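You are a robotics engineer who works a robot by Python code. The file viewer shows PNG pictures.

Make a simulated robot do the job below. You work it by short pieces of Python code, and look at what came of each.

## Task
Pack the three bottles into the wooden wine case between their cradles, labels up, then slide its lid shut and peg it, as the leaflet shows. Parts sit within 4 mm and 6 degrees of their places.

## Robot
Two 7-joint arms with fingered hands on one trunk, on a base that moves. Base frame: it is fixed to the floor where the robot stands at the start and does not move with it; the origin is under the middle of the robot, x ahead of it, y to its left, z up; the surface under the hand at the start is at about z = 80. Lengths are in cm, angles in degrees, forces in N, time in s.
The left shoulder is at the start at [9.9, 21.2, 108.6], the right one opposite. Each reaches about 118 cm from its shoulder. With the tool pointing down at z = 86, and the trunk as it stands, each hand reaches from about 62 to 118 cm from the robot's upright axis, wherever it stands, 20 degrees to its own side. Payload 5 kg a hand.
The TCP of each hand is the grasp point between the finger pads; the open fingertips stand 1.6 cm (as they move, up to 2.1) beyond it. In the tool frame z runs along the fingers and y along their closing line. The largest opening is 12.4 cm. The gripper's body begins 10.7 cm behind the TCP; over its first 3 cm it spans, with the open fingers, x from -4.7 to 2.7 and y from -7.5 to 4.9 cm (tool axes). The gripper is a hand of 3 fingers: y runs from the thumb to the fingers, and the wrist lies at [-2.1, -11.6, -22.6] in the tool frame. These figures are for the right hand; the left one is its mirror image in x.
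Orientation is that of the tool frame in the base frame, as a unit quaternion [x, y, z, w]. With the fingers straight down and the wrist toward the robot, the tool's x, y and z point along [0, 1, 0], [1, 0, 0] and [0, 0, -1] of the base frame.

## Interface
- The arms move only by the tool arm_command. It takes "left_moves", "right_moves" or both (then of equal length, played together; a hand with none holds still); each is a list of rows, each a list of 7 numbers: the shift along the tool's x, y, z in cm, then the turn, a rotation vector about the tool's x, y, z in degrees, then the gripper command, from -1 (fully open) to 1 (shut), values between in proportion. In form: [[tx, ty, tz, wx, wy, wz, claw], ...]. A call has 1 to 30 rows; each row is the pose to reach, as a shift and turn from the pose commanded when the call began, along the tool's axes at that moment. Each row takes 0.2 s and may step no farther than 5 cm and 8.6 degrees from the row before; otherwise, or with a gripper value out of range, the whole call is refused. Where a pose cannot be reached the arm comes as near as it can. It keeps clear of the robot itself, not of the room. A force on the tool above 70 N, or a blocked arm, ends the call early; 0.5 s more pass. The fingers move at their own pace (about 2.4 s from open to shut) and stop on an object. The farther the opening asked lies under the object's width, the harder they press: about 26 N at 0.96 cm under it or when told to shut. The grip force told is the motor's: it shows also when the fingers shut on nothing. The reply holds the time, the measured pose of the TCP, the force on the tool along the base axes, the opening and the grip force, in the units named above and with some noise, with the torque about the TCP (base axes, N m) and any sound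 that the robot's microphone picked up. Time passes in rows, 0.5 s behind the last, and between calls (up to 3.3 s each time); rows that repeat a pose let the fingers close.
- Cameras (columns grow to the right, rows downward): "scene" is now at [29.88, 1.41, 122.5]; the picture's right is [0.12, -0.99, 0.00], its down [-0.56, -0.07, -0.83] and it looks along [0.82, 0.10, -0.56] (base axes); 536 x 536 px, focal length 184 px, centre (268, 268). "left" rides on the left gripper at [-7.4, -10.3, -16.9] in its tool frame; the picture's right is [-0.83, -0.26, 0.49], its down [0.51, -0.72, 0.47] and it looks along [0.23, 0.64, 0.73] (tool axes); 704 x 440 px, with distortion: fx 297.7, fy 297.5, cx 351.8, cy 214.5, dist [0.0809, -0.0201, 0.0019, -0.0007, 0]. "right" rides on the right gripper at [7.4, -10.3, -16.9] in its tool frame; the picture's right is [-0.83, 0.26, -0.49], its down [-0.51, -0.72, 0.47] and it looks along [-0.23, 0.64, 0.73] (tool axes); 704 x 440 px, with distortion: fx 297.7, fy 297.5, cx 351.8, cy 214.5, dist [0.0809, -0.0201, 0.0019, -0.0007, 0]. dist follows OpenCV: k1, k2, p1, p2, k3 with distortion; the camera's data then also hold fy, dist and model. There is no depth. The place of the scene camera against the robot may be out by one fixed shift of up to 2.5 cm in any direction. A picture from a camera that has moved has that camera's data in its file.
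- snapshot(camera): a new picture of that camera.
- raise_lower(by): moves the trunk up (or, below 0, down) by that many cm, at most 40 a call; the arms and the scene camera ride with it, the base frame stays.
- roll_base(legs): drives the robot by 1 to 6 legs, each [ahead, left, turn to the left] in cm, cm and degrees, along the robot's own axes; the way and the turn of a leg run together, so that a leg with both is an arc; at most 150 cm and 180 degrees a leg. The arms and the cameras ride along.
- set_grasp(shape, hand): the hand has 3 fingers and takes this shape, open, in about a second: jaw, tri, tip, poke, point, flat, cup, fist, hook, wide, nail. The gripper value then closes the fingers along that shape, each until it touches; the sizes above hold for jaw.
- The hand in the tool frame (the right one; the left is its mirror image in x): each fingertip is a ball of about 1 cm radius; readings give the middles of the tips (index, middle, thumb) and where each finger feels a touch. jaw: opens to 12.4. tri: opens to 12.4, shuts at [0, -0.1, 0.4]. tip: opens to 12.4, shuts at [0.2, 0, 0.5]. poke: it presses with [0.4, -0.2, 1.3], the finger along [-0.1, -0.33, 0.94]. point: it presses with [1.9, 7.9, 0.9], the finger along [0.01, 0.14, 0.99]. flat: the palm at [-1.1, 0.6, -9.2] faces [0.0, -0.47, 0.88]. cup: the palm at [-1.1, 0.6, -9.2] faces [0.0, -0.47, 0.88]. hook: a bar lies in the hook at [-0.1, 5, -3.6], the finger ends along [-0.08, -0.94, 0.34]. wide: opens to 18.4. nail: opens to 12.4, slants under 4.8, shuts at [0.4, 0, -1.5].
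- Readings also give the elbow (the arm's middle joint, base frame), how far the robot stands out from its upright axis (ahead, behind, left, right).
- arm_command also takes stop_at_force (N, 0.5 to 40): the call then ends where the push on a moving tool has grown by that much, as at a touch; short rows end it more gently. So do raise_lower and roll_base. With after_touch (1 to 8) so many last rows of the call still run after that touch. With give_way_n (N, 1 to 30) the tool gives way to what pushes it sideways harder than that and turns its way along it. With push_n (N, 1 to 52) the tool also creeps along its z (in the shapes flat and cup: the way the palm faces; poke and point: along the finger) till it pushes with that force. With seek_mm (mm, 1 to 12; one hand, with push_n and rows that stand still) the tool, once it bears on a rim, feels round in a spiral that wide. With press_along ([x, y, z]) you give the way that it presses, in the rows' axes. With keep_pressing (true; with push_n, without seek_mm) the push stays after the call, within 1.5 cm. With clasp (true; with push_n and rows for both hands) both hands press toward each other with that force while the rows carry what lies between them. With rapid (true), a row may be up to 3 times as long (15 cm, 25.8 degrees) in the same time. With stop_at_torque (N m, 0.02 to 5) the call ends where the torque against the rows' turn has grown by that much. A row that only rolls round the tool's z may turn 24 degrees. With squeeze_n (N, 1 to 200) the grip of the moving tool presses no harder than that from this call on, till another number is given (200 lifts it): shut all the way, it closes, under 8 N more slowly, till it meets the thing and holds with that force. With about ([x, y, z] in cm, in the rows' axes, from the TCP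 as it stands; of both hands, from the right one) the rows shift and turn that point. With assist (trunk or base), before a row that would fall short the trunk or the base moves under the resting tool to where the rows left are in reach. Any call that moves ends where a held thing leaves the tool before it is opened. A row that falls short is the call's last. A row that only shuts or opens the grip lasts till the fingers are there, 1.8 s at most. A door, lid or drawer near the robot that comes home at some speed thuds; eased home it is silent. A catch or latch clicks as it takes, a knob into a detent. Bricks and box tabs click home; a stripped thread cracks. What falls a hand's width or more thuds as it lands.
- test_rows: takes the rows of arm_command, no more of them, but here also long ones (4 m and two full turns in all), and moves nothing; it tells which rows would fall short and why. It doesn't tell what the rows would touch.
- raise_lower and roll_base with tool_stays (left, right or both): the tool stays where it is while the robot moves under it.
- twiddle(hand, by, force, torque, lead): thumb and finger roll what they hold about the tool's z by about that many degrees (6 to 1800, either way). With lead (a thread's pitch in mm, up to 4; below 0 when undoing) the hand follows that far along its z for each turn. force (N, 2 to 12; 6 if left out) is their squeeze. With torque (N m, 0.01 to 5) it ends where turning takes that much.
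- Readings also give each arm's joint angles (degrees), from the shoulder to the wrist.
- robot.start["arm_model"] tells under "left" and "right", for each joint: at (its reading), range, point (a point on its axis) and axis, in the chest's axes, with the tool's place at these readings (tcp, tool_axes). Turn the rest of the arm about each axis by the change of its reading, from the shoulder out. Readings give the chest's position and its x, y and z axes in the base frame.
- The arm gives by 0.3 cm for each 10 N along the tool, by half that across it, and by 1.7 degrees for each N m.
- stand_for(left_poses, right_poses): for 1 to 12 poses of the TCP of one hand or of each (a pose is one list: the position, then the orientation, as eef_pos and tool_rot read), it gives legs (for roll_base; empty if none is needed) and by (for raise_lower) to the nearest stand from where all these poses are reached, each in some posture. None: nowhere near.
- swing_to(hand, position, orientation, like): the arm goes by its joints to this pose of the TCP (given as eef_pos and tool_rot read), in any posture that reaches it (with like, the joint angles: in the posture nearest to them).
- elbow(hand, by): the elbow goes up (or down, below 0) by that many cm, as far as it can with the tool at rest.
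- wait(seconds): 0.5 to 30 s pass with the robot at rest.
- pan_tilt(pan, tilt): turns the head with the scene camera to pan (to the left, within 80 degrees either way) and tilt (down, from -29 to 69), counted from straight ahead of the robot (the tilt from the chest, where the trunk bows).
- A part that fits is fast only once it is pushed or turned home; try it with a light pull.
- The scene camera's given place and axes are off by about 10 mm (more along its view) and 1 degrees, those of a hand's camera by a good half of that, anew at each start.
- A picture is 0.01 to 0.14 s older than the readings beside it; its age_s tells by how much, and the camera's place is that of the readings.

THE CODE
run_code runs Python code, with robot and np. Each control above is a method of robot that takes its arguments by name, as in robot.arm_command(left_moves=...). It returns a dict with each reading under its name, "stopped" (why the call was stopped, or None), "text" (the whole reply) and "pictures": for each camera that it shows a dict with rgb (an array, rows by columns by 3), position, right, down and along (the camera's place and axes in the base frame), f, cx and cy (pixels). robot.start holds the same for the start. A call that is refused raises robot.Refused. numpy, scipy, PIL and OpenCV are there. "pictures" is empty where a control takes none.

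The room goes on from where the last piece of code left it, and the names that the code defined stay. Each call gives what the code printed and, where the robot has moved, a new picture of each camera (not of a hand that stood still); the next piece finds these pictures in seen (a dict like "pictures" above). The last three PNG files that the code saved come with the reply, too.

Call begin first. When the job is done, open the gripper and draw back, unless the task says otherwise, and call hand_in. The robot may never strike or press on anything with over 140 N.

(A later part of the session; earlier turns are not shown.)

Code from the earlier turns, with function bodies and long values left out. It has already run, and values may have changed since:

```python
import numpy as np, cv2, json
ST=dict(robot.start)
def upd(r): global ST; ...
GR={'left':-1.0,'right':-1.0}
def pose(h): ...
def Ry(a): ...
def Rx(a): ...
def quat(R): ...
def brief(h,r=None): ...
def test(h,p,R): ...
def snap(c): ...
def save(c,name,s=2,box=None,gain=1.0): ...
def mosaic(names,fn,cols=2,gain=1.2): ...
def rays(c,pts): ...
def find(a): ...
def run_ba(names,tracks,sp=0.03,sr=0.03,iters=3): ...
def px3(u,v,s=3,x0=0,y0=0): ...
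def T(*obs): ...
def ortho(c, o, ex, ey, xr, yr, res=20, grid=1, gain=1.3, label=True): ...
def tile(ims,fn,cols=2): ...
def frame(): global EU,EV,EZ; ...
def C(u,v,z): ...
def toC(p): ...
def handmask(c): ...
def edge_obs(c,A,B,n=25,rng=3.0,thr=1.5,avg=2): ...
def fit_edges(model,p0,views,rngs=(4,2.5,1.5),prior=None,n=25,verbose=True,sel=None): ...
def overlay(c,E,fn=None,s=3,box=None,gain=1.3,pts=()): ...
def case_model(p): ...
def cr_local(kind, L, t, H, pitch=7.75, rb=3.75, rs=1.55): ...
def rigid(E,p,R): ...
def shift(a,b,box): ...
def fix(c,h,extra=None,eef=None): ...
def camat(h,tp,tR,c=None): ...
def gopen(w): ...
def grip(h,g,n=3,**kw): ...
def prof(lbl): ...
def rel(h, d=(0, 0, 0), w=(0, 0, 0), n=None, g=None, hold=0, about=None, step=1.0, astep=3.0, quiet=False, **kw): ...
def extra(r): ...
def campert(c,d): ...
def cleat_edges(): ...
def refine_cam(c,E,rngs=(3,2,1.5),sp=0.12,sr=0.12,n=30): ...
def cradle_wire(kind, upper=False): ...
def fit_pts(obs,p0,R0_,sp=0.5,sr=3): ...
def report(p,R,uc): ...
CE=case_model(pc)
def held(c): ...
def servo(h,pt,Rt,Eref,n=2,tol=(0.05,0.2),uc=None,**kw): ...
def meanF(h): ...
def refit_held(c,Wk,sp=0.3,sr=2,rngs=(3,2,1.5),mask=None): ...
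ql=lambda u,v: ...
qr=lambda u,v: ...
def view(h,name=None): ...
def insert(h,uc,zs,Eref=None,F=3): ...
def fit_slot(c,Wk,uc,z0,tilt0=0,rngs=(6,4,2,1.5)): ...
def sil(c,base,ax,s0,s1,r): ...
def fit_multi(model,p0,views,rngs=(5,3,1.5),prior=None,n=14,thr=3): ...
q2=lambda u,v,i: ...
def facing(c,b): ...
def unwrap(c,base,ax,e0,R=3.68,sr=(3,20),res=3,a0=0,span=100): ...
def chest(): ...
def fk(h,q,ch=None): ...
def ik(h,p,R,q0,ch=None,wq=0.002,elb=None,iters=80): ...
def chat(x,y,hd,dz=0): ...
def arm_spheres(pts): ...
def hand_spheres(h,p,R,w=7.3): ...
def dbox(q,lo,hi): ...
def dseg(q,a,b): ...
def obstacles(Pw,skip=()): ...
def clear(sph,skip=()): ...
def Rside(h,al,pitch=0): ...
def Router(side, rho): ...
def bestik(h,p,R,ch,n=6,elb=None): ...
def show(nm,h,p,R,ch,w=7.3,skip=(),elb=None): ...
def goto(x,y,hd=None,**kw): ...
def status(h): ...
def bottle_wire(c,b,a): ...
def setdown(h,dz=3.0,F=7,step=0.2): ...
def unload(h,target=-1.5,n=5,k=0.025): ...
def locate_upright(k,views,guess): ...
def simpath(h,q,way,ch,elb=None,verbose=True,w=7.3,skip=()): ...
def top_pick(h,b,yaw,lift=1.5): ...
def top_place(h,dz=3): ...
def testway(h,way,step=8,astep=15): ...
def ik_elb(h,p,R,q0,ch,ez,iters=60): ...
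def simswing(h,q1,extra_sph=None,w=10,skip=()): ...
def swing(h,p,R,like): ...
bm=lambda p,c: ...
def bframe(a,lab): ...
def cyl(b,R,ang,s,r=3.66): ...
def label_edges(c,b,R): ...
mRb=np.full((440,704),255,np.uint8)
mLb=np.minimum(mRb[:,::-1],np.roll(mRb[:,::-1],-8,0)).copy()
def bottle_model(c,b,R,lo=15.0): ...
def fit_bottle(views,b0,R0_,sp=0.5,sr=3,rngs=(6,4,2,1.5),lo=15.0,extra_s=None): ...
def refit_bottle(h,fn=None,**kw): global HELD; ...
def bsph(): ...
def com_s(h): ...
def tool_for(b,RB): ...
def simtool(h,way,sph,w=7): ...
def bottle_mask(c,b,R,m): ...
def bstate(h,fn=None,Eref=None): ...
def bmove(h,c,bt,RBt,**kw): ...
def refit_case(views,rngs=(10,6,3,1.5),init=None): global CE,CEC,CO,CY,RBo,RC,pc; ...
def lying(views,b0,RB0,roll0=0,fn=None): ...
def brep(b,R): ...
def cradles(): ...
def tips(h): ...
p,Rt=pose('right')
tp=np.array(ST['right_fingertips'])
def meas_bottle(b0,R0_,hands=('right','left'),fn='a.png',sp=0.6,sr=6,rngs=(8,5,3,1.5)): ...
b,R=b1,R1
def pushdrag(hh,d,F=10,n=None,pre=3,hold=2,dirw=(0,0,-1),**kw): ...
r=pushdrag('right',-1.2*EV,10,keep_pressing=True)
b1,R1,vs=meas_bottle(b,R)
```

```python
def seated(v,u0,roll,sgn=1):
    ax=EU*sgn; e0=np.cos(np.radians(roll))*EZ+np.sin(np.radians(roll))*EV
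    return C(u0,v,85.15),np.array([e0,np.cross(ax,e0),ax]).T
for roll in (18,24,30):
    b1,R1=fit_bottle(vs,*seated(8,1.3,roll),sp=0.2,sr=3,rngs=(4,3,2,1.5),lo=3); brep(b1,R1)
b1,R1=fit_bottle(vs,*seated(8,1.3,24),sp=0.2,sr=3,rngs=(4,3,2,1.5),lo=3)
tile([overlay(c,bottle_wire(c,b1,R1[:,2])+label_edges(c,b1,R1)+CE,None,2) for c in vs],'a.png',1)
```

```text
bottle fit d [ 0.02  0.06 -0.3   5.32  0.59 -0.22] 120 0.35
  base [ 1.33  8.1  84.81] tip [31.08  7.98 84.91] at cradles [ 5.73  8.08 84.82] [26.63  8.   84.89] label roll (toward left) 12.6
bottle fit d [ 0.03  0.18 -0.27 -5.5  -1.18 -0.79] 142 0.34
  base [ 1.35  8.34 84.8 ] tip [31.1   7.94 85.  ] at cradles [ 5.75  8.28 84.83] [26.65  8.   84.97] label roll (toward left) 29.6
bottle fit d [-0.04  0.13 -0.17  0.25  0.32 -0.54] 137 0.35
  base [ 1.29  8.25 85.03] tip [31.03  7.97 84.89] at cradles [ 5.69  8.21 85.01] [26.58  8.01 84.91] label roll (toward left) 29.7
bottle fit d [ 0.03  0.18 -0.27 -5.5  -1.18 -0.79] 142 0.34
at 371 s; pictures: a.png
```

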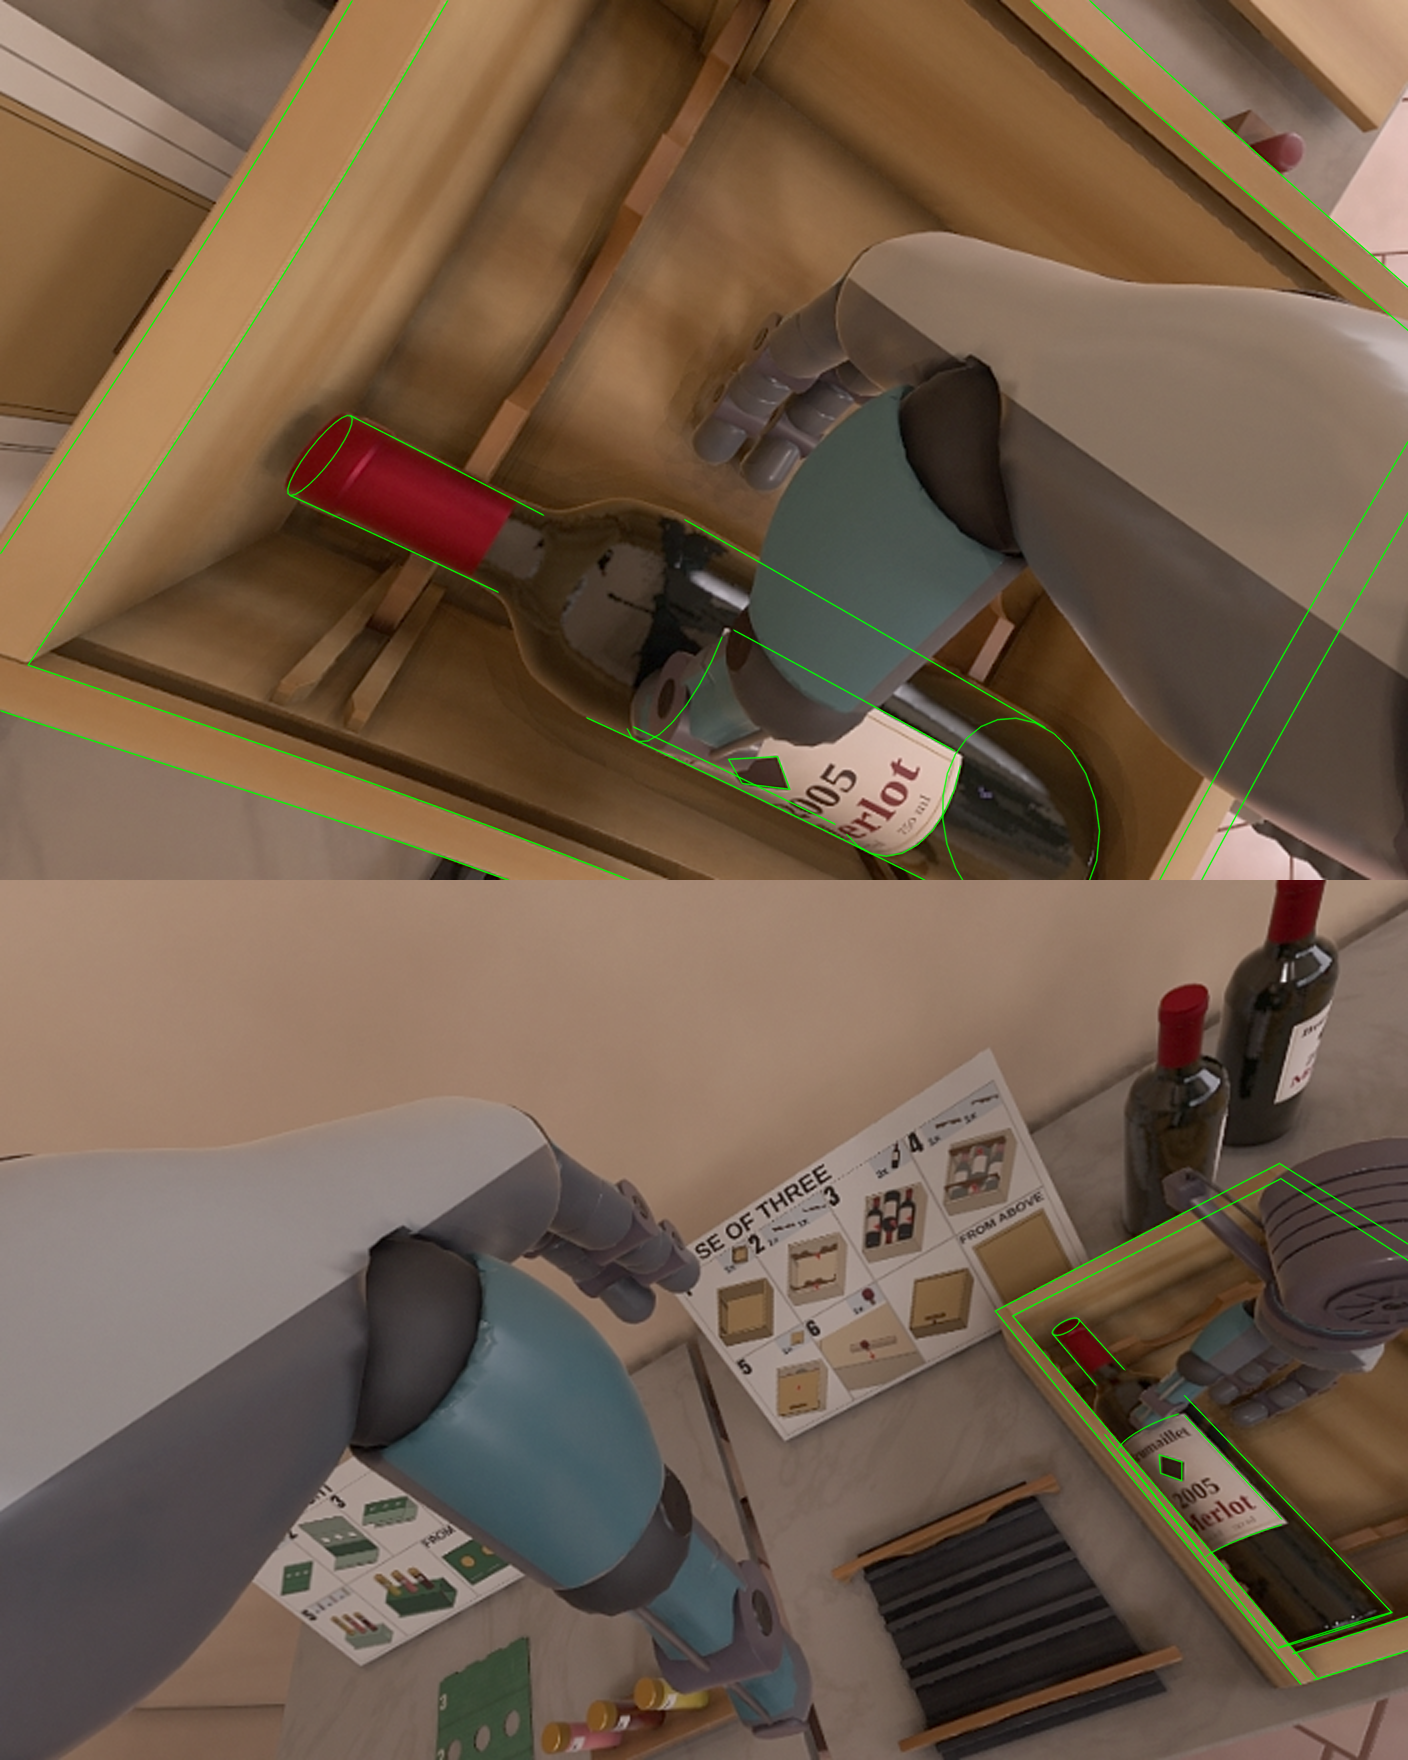

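```python
b,R=seated(8.1,1.3,29.6)
def tipsW(hh):
    p,Rt=pose(hh); return np.array([toC(p+Rt@np.array(a)) for a in ST[hh+'_fingertips']])
print(tipsW('right'))
r=pushdrag('right',-1.2*EV,14,keep_pressing=True); print(tipsW('right'))
def meas_seated(v,u0,rolls,sgn=1,hands=('right','left'),fn='a.png'):
    vs=[]; b0,R0_=seated(v,u0,rolls[0],sgn)
    for hh in hands:
        c=view(hh); c['mask']=mRb if hh=='right' else mLb
        c2=dict(c); c2['mask']=bottle_mask(c,b0,R0_,c['mask']); c2=refine_cam(c2,CE,rngs=(2.5,1.5),sp=0.08,sr=0.08); c2['mask']=c['mask']; vs.append(c2)
    out=[]
    for roll in rolls:
        b1,R1=fit_bottle(vs,*seated(v,u0,roll,sgn),sp=0.2,sr=3,rngs=(4,3,2,1.5),lo=3); brep(b1,R1); out.append((b1,R1))
    return out,vs
def showb(vs,b1,R1,fn='a.png'): tile([overlay(c,bottle_wire(c,b1,R1[:,2])+label_edges(c,b1,R1)+CE,None,2) for c in vs],fn,1)
out,vs=meas_seated(8,1.3,(28,20,12,4)); showb(vs,*out[1])
```

```text
[[19.72  1.3  82.47]
 [17.29  1.15 82.43]
 [18.62  8.8  88.96]]
right t 374.7 p [71.37 17.18 86.11] F [-0.3, 11.1, 17.2] T [0.43, 0.09, -0.06] open 7.33 gf 0.0 stop: None
  | left_mean force: [0.13, 0.21, -0.07]
  | left_fingertips: [[-1.23, 7.1, 0.43], [1.22, 7.23, 0.52], [-0.03, -7.3, 0.22]]
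  | right_mean force: [-0.44, 10.14, 16.24]
  | right_still pressing with: 14
  | right_fingertips: [[1.16, 4.71, 0.56], [-1.27, 4.86, 0.49], [0.0, -4.89, 0.24]]
  | right_touch: [-, -, [-0.13, -4.43, 0.87]]
[18.45  4.   86.11]
[[19.63  0.8  82.61]
 [17.2   0.64 82.56]
 [18.44  7.85 89.13]]
cam refine [ 0.   -0.02 -0.09  0.01 -0.01 -0.03] 60 med 0.22
cam refine [-0.02  0.02 -0.03  0.03  0.04 -0.04] 109 med 0.16
bottle fit d [-0.    0.03 -0.15  2.29  0.12 -0.64] 154 0.31
  base [ 1.3   8.17 84.95] tip [31.05  7.83 85.06] at cradles [ 5.7   8.12 84.97] [26.6   7.88 85.05] label roll (toward left) 25.7
bottle fit d [-0.    0.04 -0.15 -5.48 -0.99 -0.68] 157 0.29
  base [ 1.3   8.18 84.96] tip [31.05  7.83 85.06] at cradles [ 5.7   8.13 84.97] [26.6   7.88 85.04] label roll (toward left) 25.6
bottle fit d [-0.01  0.04 -0.17  0.73  0.1  -0.59] 132 0.25
  base [ 1.3   8.16 84.97] tip [31.05  7.85 84.98] at cradles [ 5.7   8.12 84.98] [26.6   7.9  84.98] label roll (toward left) 11.3
bottle fit d [-0.01  0.05 -0.18 -5.66 -0.78 -0.62] 131 0.3
  base [ 1.29  8.18 84.98] tip [31.04  7.86 84.96] at cradles [ 5.69  8.13 84.98] [26.59  7.91 84.96] label roll (toward left) 9.7
at 375 s; pictures: scene, right, a.png
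```

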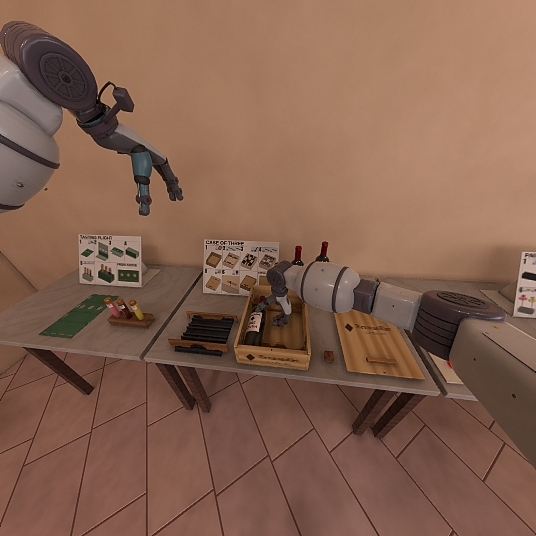

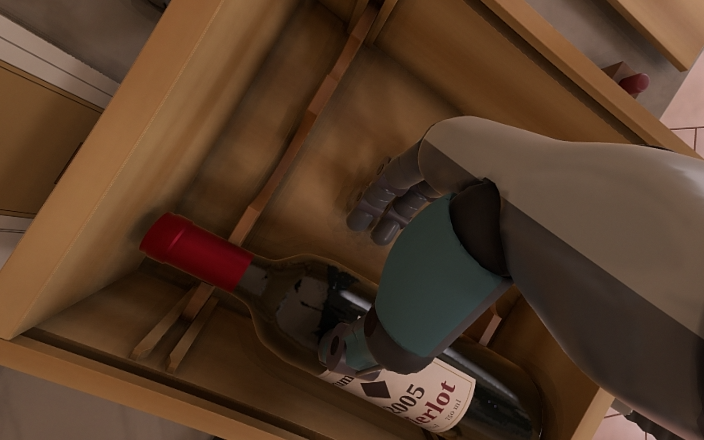

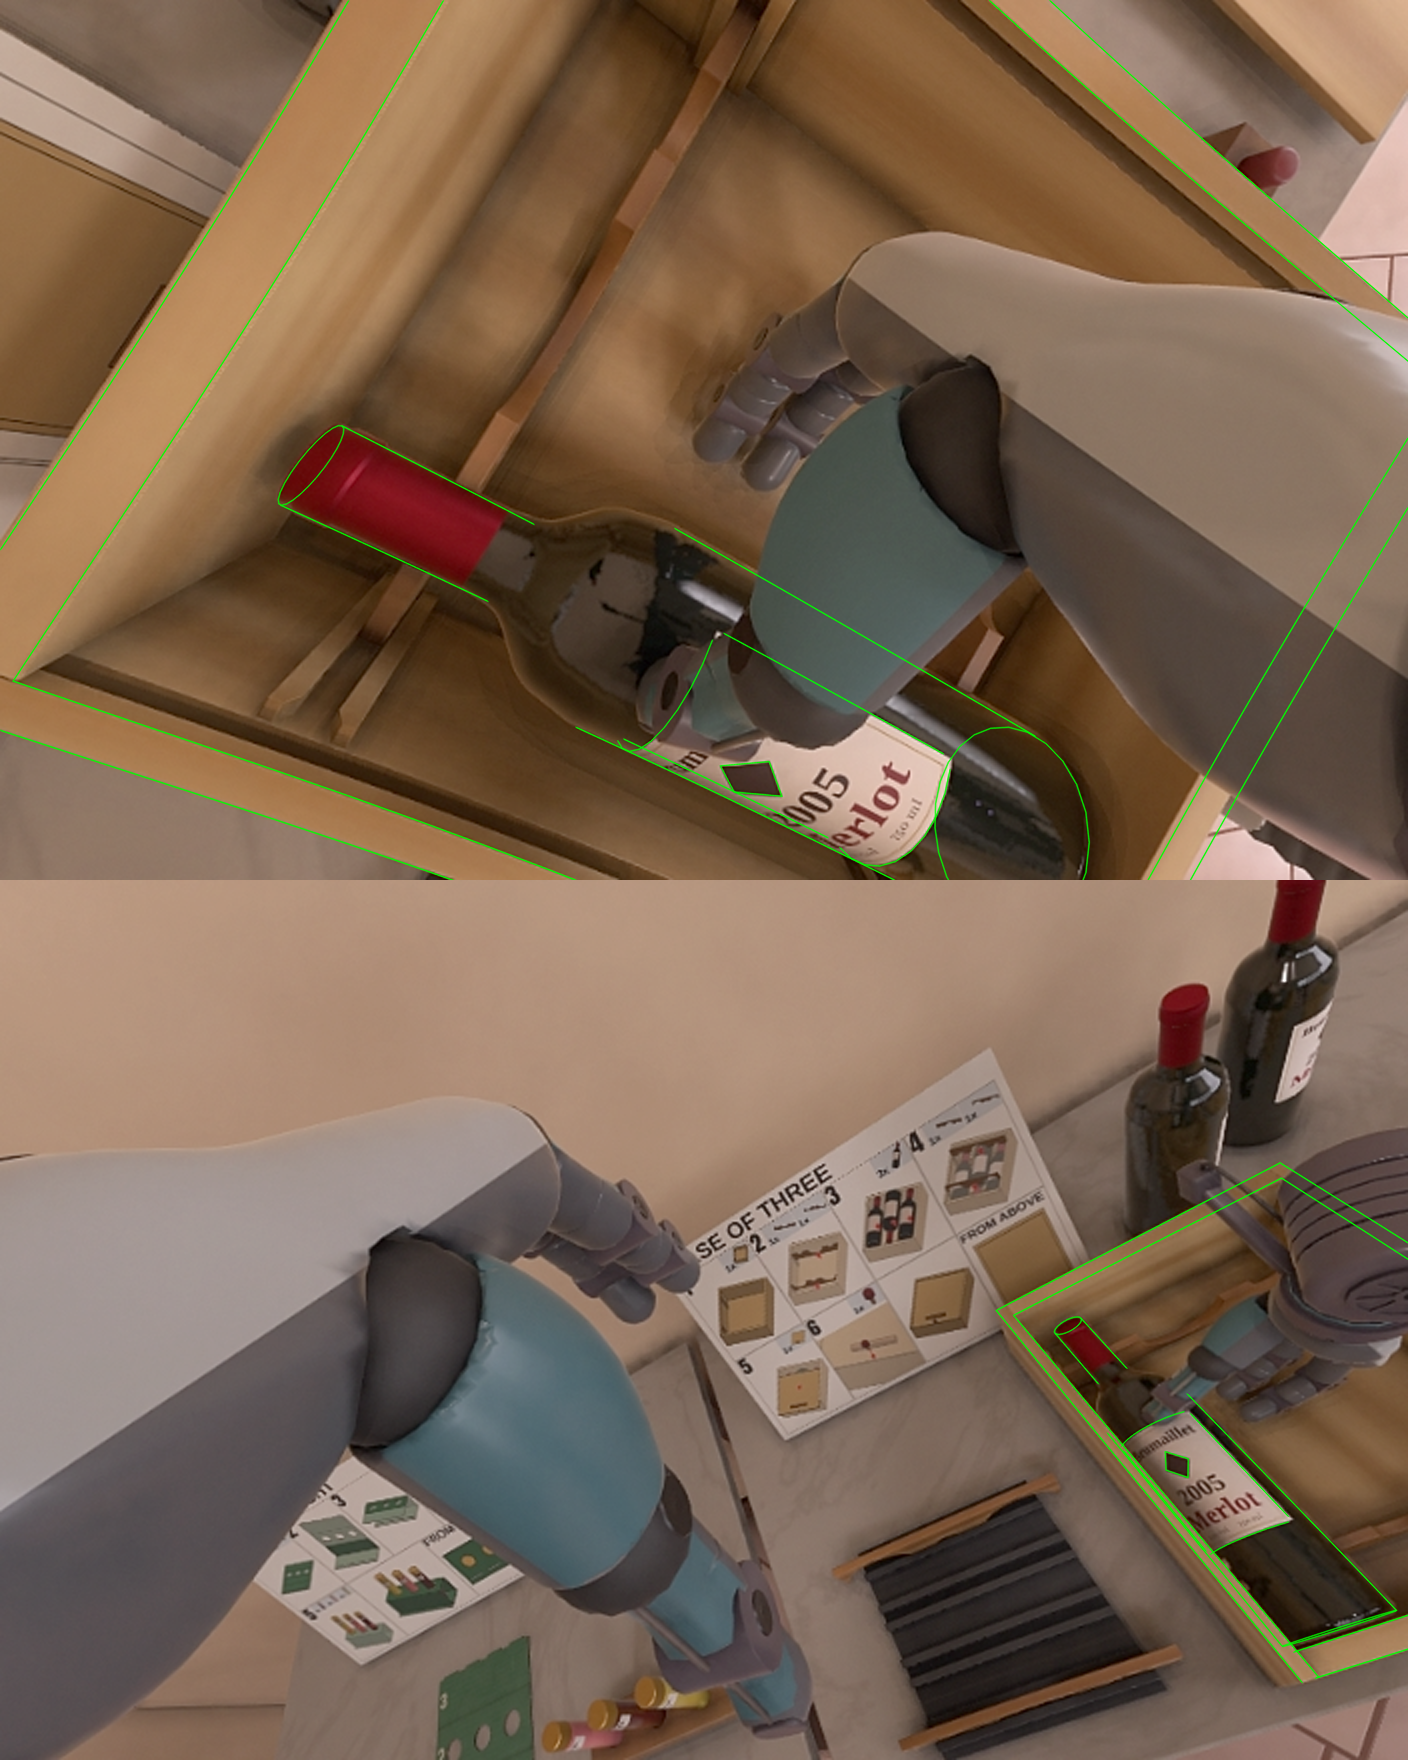

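```python
r=pushdrag('right',-1.0*EV,23,pre=5,keep_pressing=True); print(tipsW('right'))
out,vs=meas_seated(8,1.3,(24,18,12,6)); showb(vs,*out[2])
```

```text
right t 378.1 p [71.56 15.86 86.03] F [-1.5, 5.4, 23.1] T [0.79, 0.2, 0.05] open 7.5 gf 0.0 stop: None
  | left_mean force: [-0.29, 0.74, -0.01]
  | left_fingertips: [[-1.23, 7.1, 0.43], [1.22, 7.23, 0.52], [-0.03, -7.3, 0.22]]
  | right_mean force: [-0.47, 6.67, 21.66]
  | right_still pressing with: 23
  | right_fingertips: [[1.16, 4.71, 0.56], [-1.27, 4.86, 0.49], [-0.11, -4.96, 0.4]]
  | right_touch: [-, -, [-0.19, -4.53, 1.1]]
[18.44  2.66 86.03]
[[19.62 -0.5  82.5 ]
 [17.19 -0.66 82.44]
 [18.32  6.65 89.01]]
cam refine [-0.05  0.08 -0.02  0.04  0.03 -0.03] 45 med 0.14
cam refine [-0.05  0.04 -0.    0.05  0.05 -0.03] 105 med 0.17
bottle fit d [-0.09  0.04  0.08 10.92  2.09 -0.36] 158 0.25
  base [ 1.22  8.11 85.33] tip [30.97  7.95 85.09] at cradles [ 5.62  8.09 85.3 ] [26.52  7.98 85.12] label roll (toward left) 12.9
bottle fit d [-0.09  0.04  0.09  5.16  1.3  -0.35] 154 0.21
  base [ 1.21  8.12 85.35] tip [30.96  7.95 85.07] at cradles [ 5.61  8.1  85.31] [26.51  7.98 85.11] label roll (toward left) 12.7
bottle fit d [-0.1   0.05  0.09 -0.63  0.45 -0.34] 155 0.2
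  base [ 1.21  8.13 85.35] tip [30.96  7.95 85.07] at cradles [ 5.61  8.11 85.31] [26.51  7.98 85.11] label roll (toward left) 12.6
bottle fit d [-0.09  0.05  0.08 -6.42 -0.44 -0.34] 156 0.21
  base [ 1.22  8.15 85.34] tip [30.96  7.95 85.08] at cradles [ 5.62  8.12 85.3 ] [26.51  7.98 85.12] label roll (toward left) 12.4
at 378 s; pictures: scene, right, a.png
```

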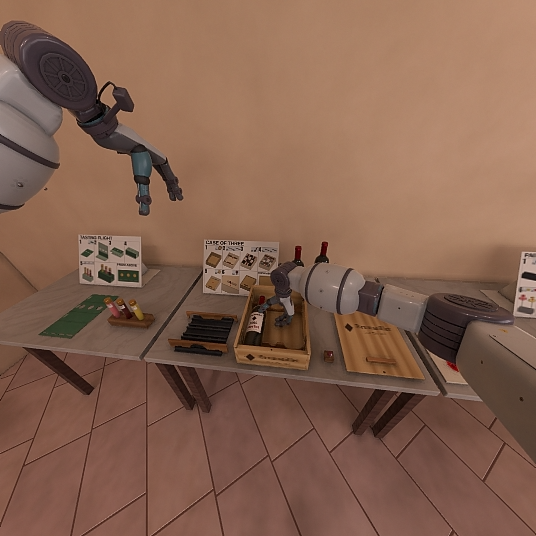

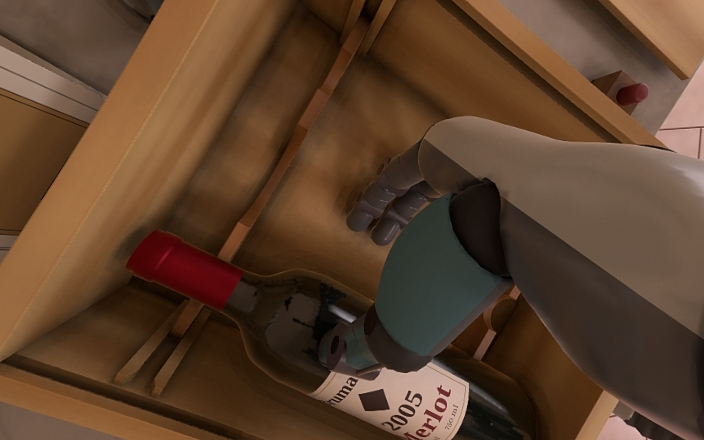

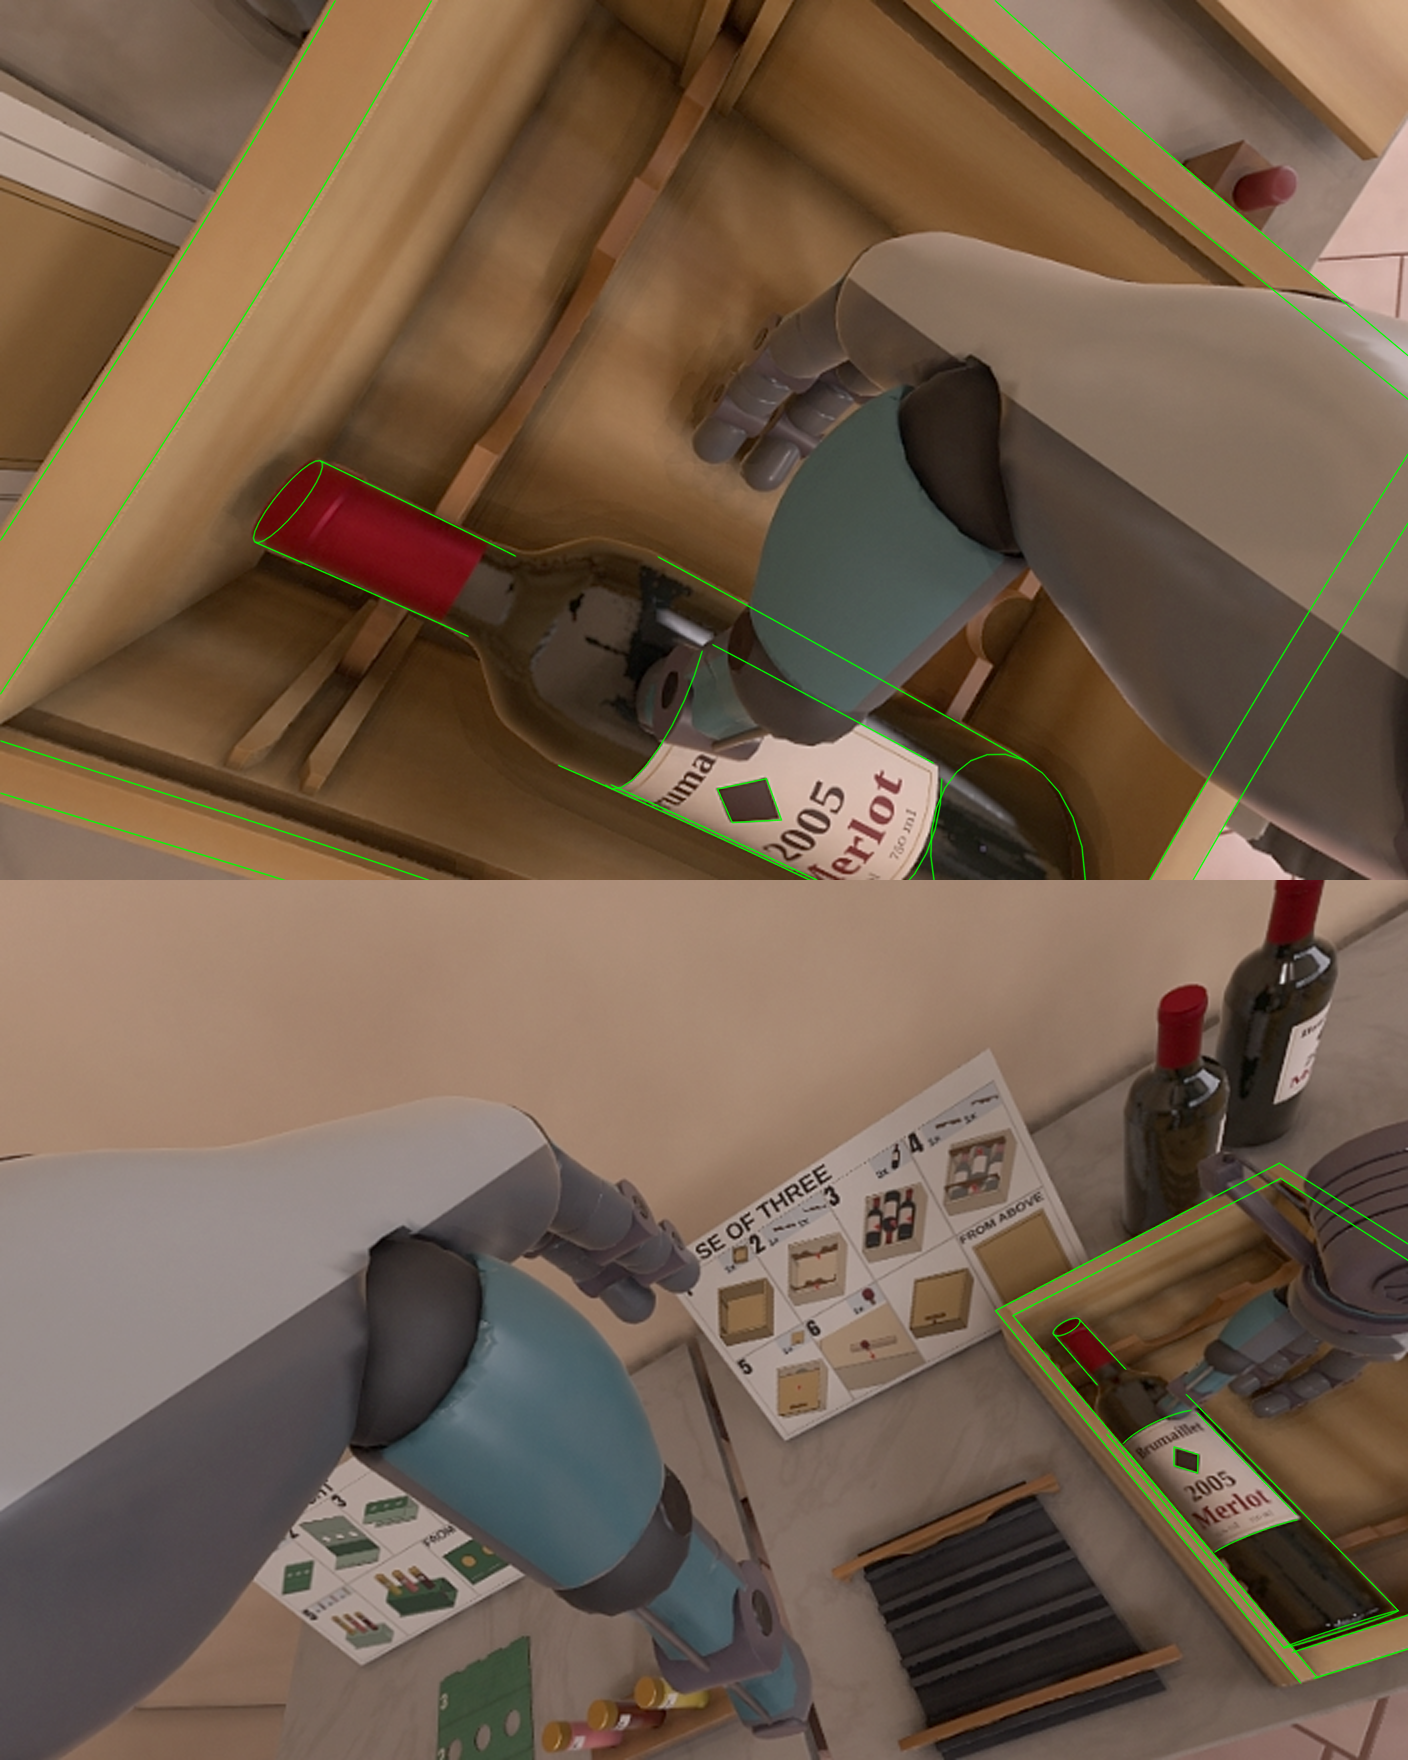

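```python
r=pushdrag('right',-0.6*EV,21,pre=1,keep_pressing=True); print(tipsW('right'))
out,vs=meas_seated(8,1.3,(9,4,0)); showb(vs,*out[1])
```

```text
right t 380.2 p [71.73 14.77 85.89] F [0.5, -4.4, 17.7] T [0.89, 0.19, 0.02] open 7.1 gf 0.1 stop: None
  | left_mean force: [-0.08, 0.21, -0.09]
  | left_fingertips: [[-1.23, 7.1, 0.43], [1.22, 7.23, 0.52], [-0.03, -7.3, 0.22]]
  | right_mean force: [0.19, -2.48, 18.91]
  | right_still pressing with: 21
  | right_fingertips: [[1.16, 4.71, 0.56], [-1.27, 4.86, 0.49], [0.05, -4.4, 0.42]]
  | right_touch: [-, -, [-0.61, -4.7, 1.57]]
[18.45  1.56 85.89]
[[19.6  -1.6  82.35]
 [17.17 -1.76 82.31]
 [18.51  5.13 88.49]]
cam refine [-0.04  0.05 -0.01  0.03  0.02 -0.04] 43 med 0.13
cam refine [-0.02  0.04  0.    0.05  0.02 -0.03] 107 med 0.15
bottle fit d [-0.1   0.14 -0.02  3.51  0.63 -0.58] 175 0.39
  base [ 1.23  8.28 85.16] tip [30.97  7.98 85.1 ] at cradles [ 5.63  8.23 85.15] [26.53  8.02 85.1 ] label roll (toward left) 5.4
bottle fit d [-0.1   0.15 -0.02 -1.33 -0.06 -0.59] 175 0.38
  base [ 1.23  8.29 85.16] tip [30.97  7.98 85.09] at cradles [ 5.63  8.24 85.15] [26.52  8.02 85.1 ] label roll (toward left) 5.3
bottle fit d [-0.1   0.15 -0.02 -5.17 -0.61 -0.62] 176 0.39
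  base [ 1.22  8.3  85.16] tip [30.97  7.97 85.09] at cradles [ 5.62  8.25 85.15] [26.52  8.02 85.1 ] label roll (toward left) 5.2
at 380 s; pictures: scene, right, a.png
```

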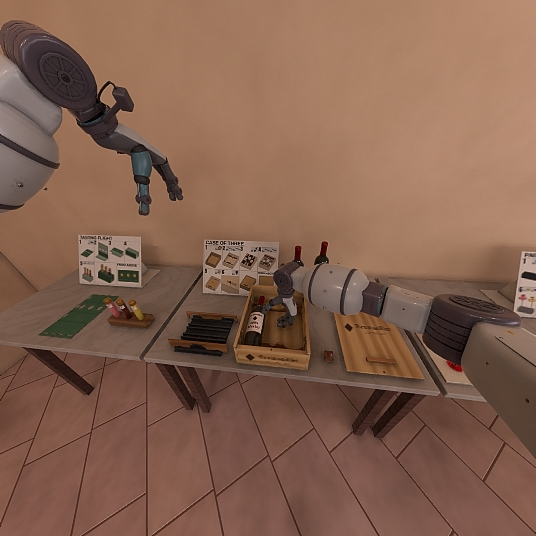

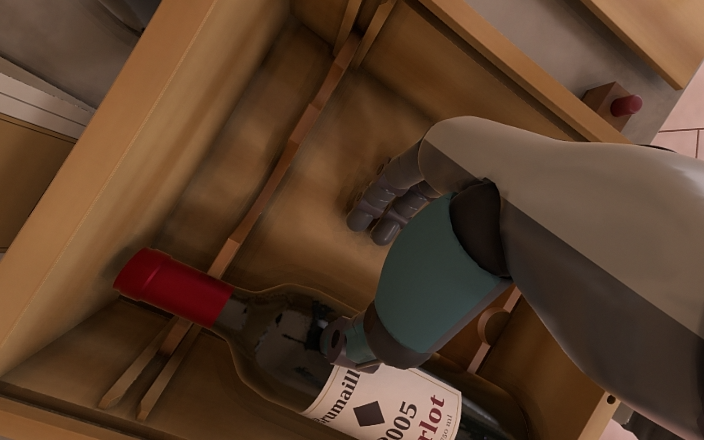

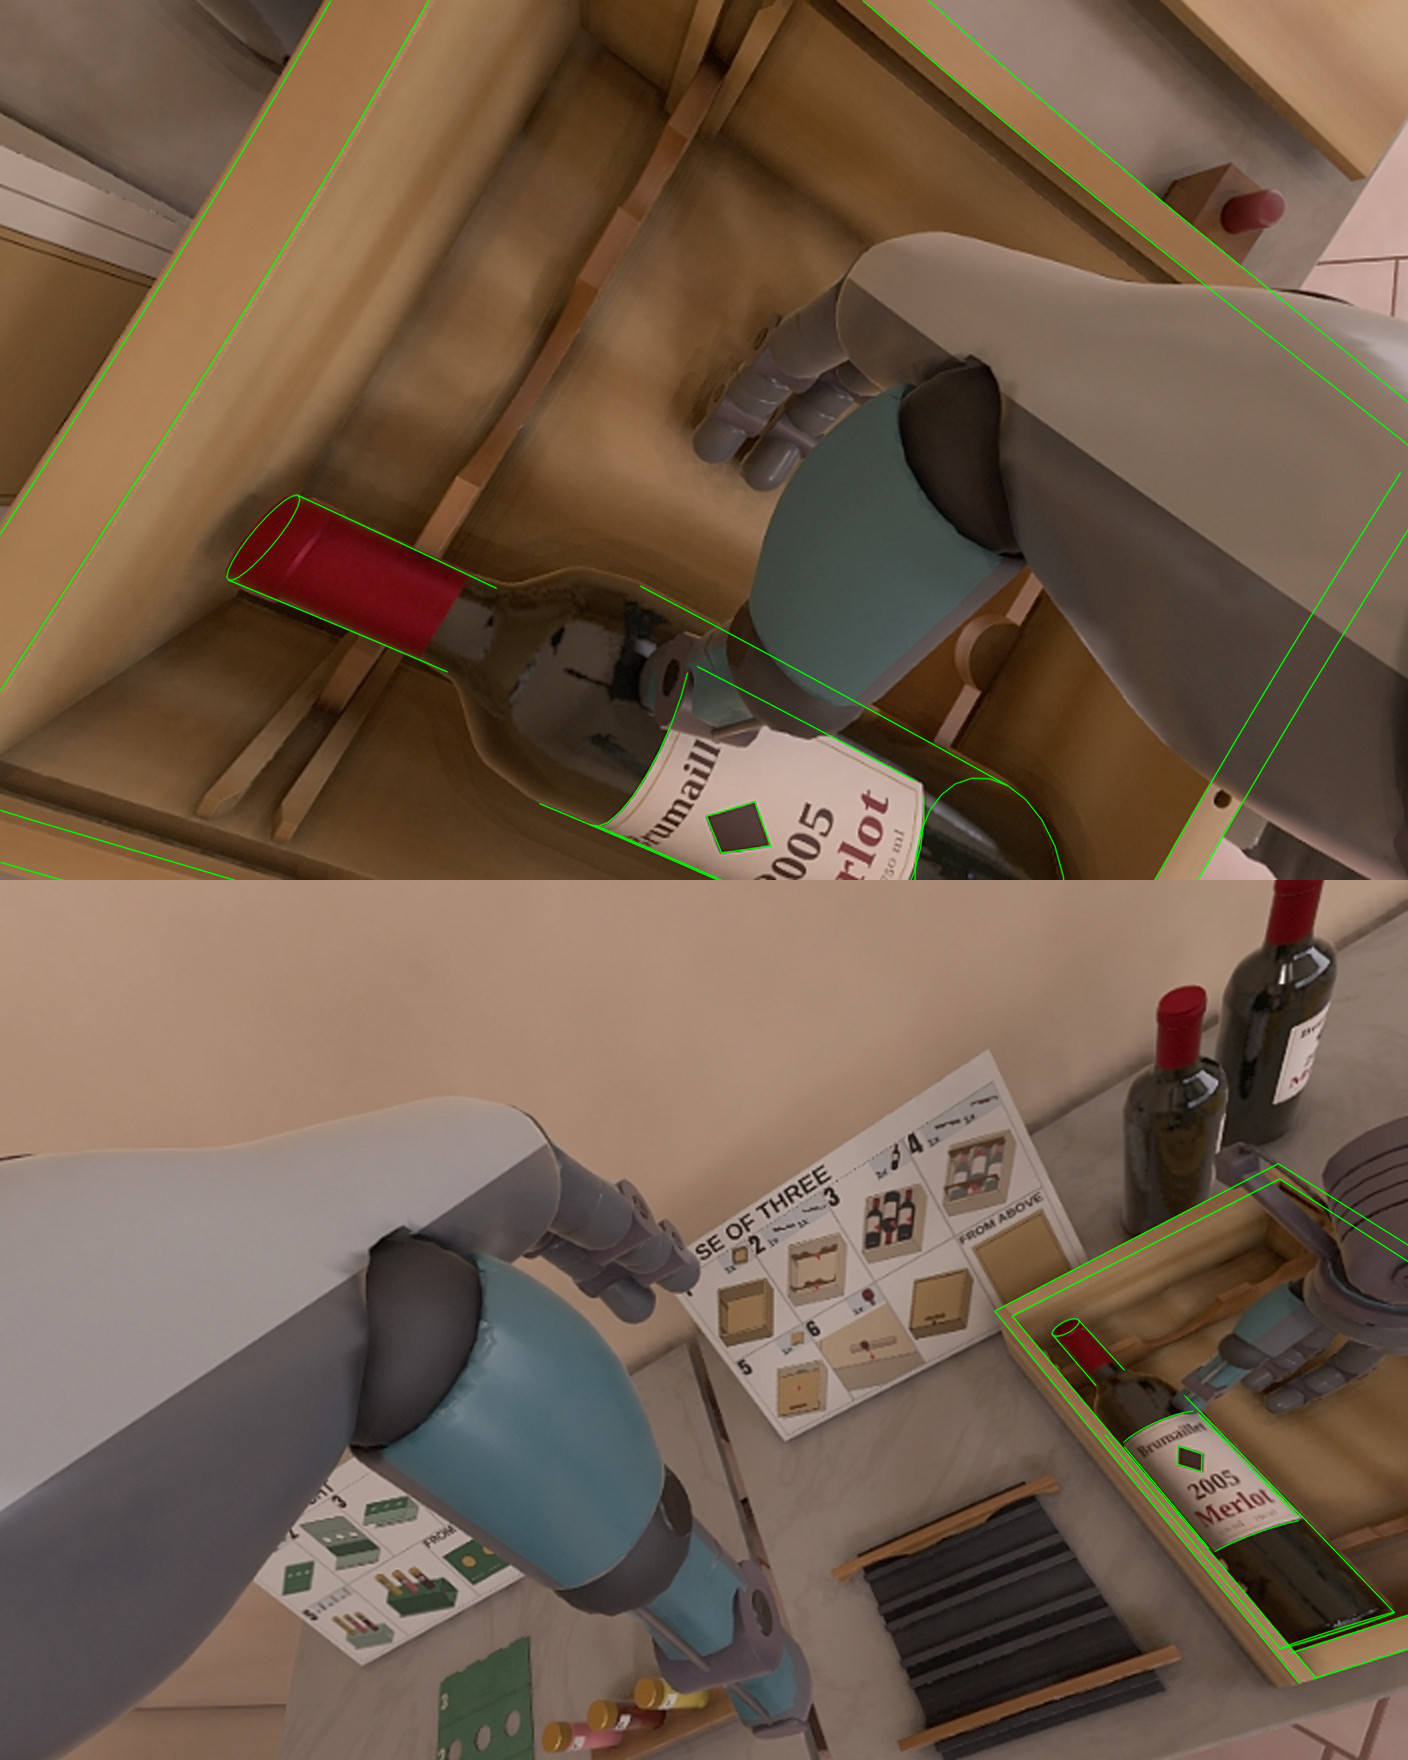

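```python
r=rel('right',np.array([0,0,2.2])-0.3*EV,step=0.4,hold=2); print(meanF('right'),tipsW('right'))
out,vs=meas_seated(8,1.3,(9,4,0)); showb(vs,*out[1])
```

```text
right t 382.6 p [71.78 14.68 87.1 ] F [0.1, -0.1, 0.5] T [-0.01, 0.01, -0.02] open 7.52 gf 0.0 stop: None
[-0.06, -0.21, 0.32] [[19.64 -1.8  83.66]
 [17.21 -1.96 83.62]
 [18.52  5.37 89.89]]
cam refine [ 0.   -0.07  0.   -0.03  0.02 -0.01] 37 med 0.09
cam refine [-0.   -0.01 -0.04  0.01  0.02 -0.06] 102 med 0.12
bottle fit d [-0.11  0.09 -0.14  1.2   0.6  -0.77] 168 0.3
  base [ 1.2   8.27 85.1 ] tip [30.95  7.87 84.88] at cradles [ 5.6   8.21 85.07] [26.5   7.93 84.91] label roll (toward left) 7.7
bottle fit d [-0.12  0.1  -0.14 -3.61 -0.06 -0.76] 169 0.3
  base [ 1.2   8.28 85.1 ] tip [30.95  7.88 84.87] at cradles [ 5.6   8.22 85.07] [26.5   7.94 84.9 ] label roll (toward left) 7.6
bottle fit d [-0.12  0.1  -0.14 -7.5  -0.6  -0.75] 169 0.29
  base [ 1.2   8.28 85.11] tip [30.95  7.88 84.86] at cradles [ 5.6   8.22 85.07] [26.5   7.94 84.9 ] label roll (toward left) 7.5
at 383 s; pictures: scene, right, a.png
```

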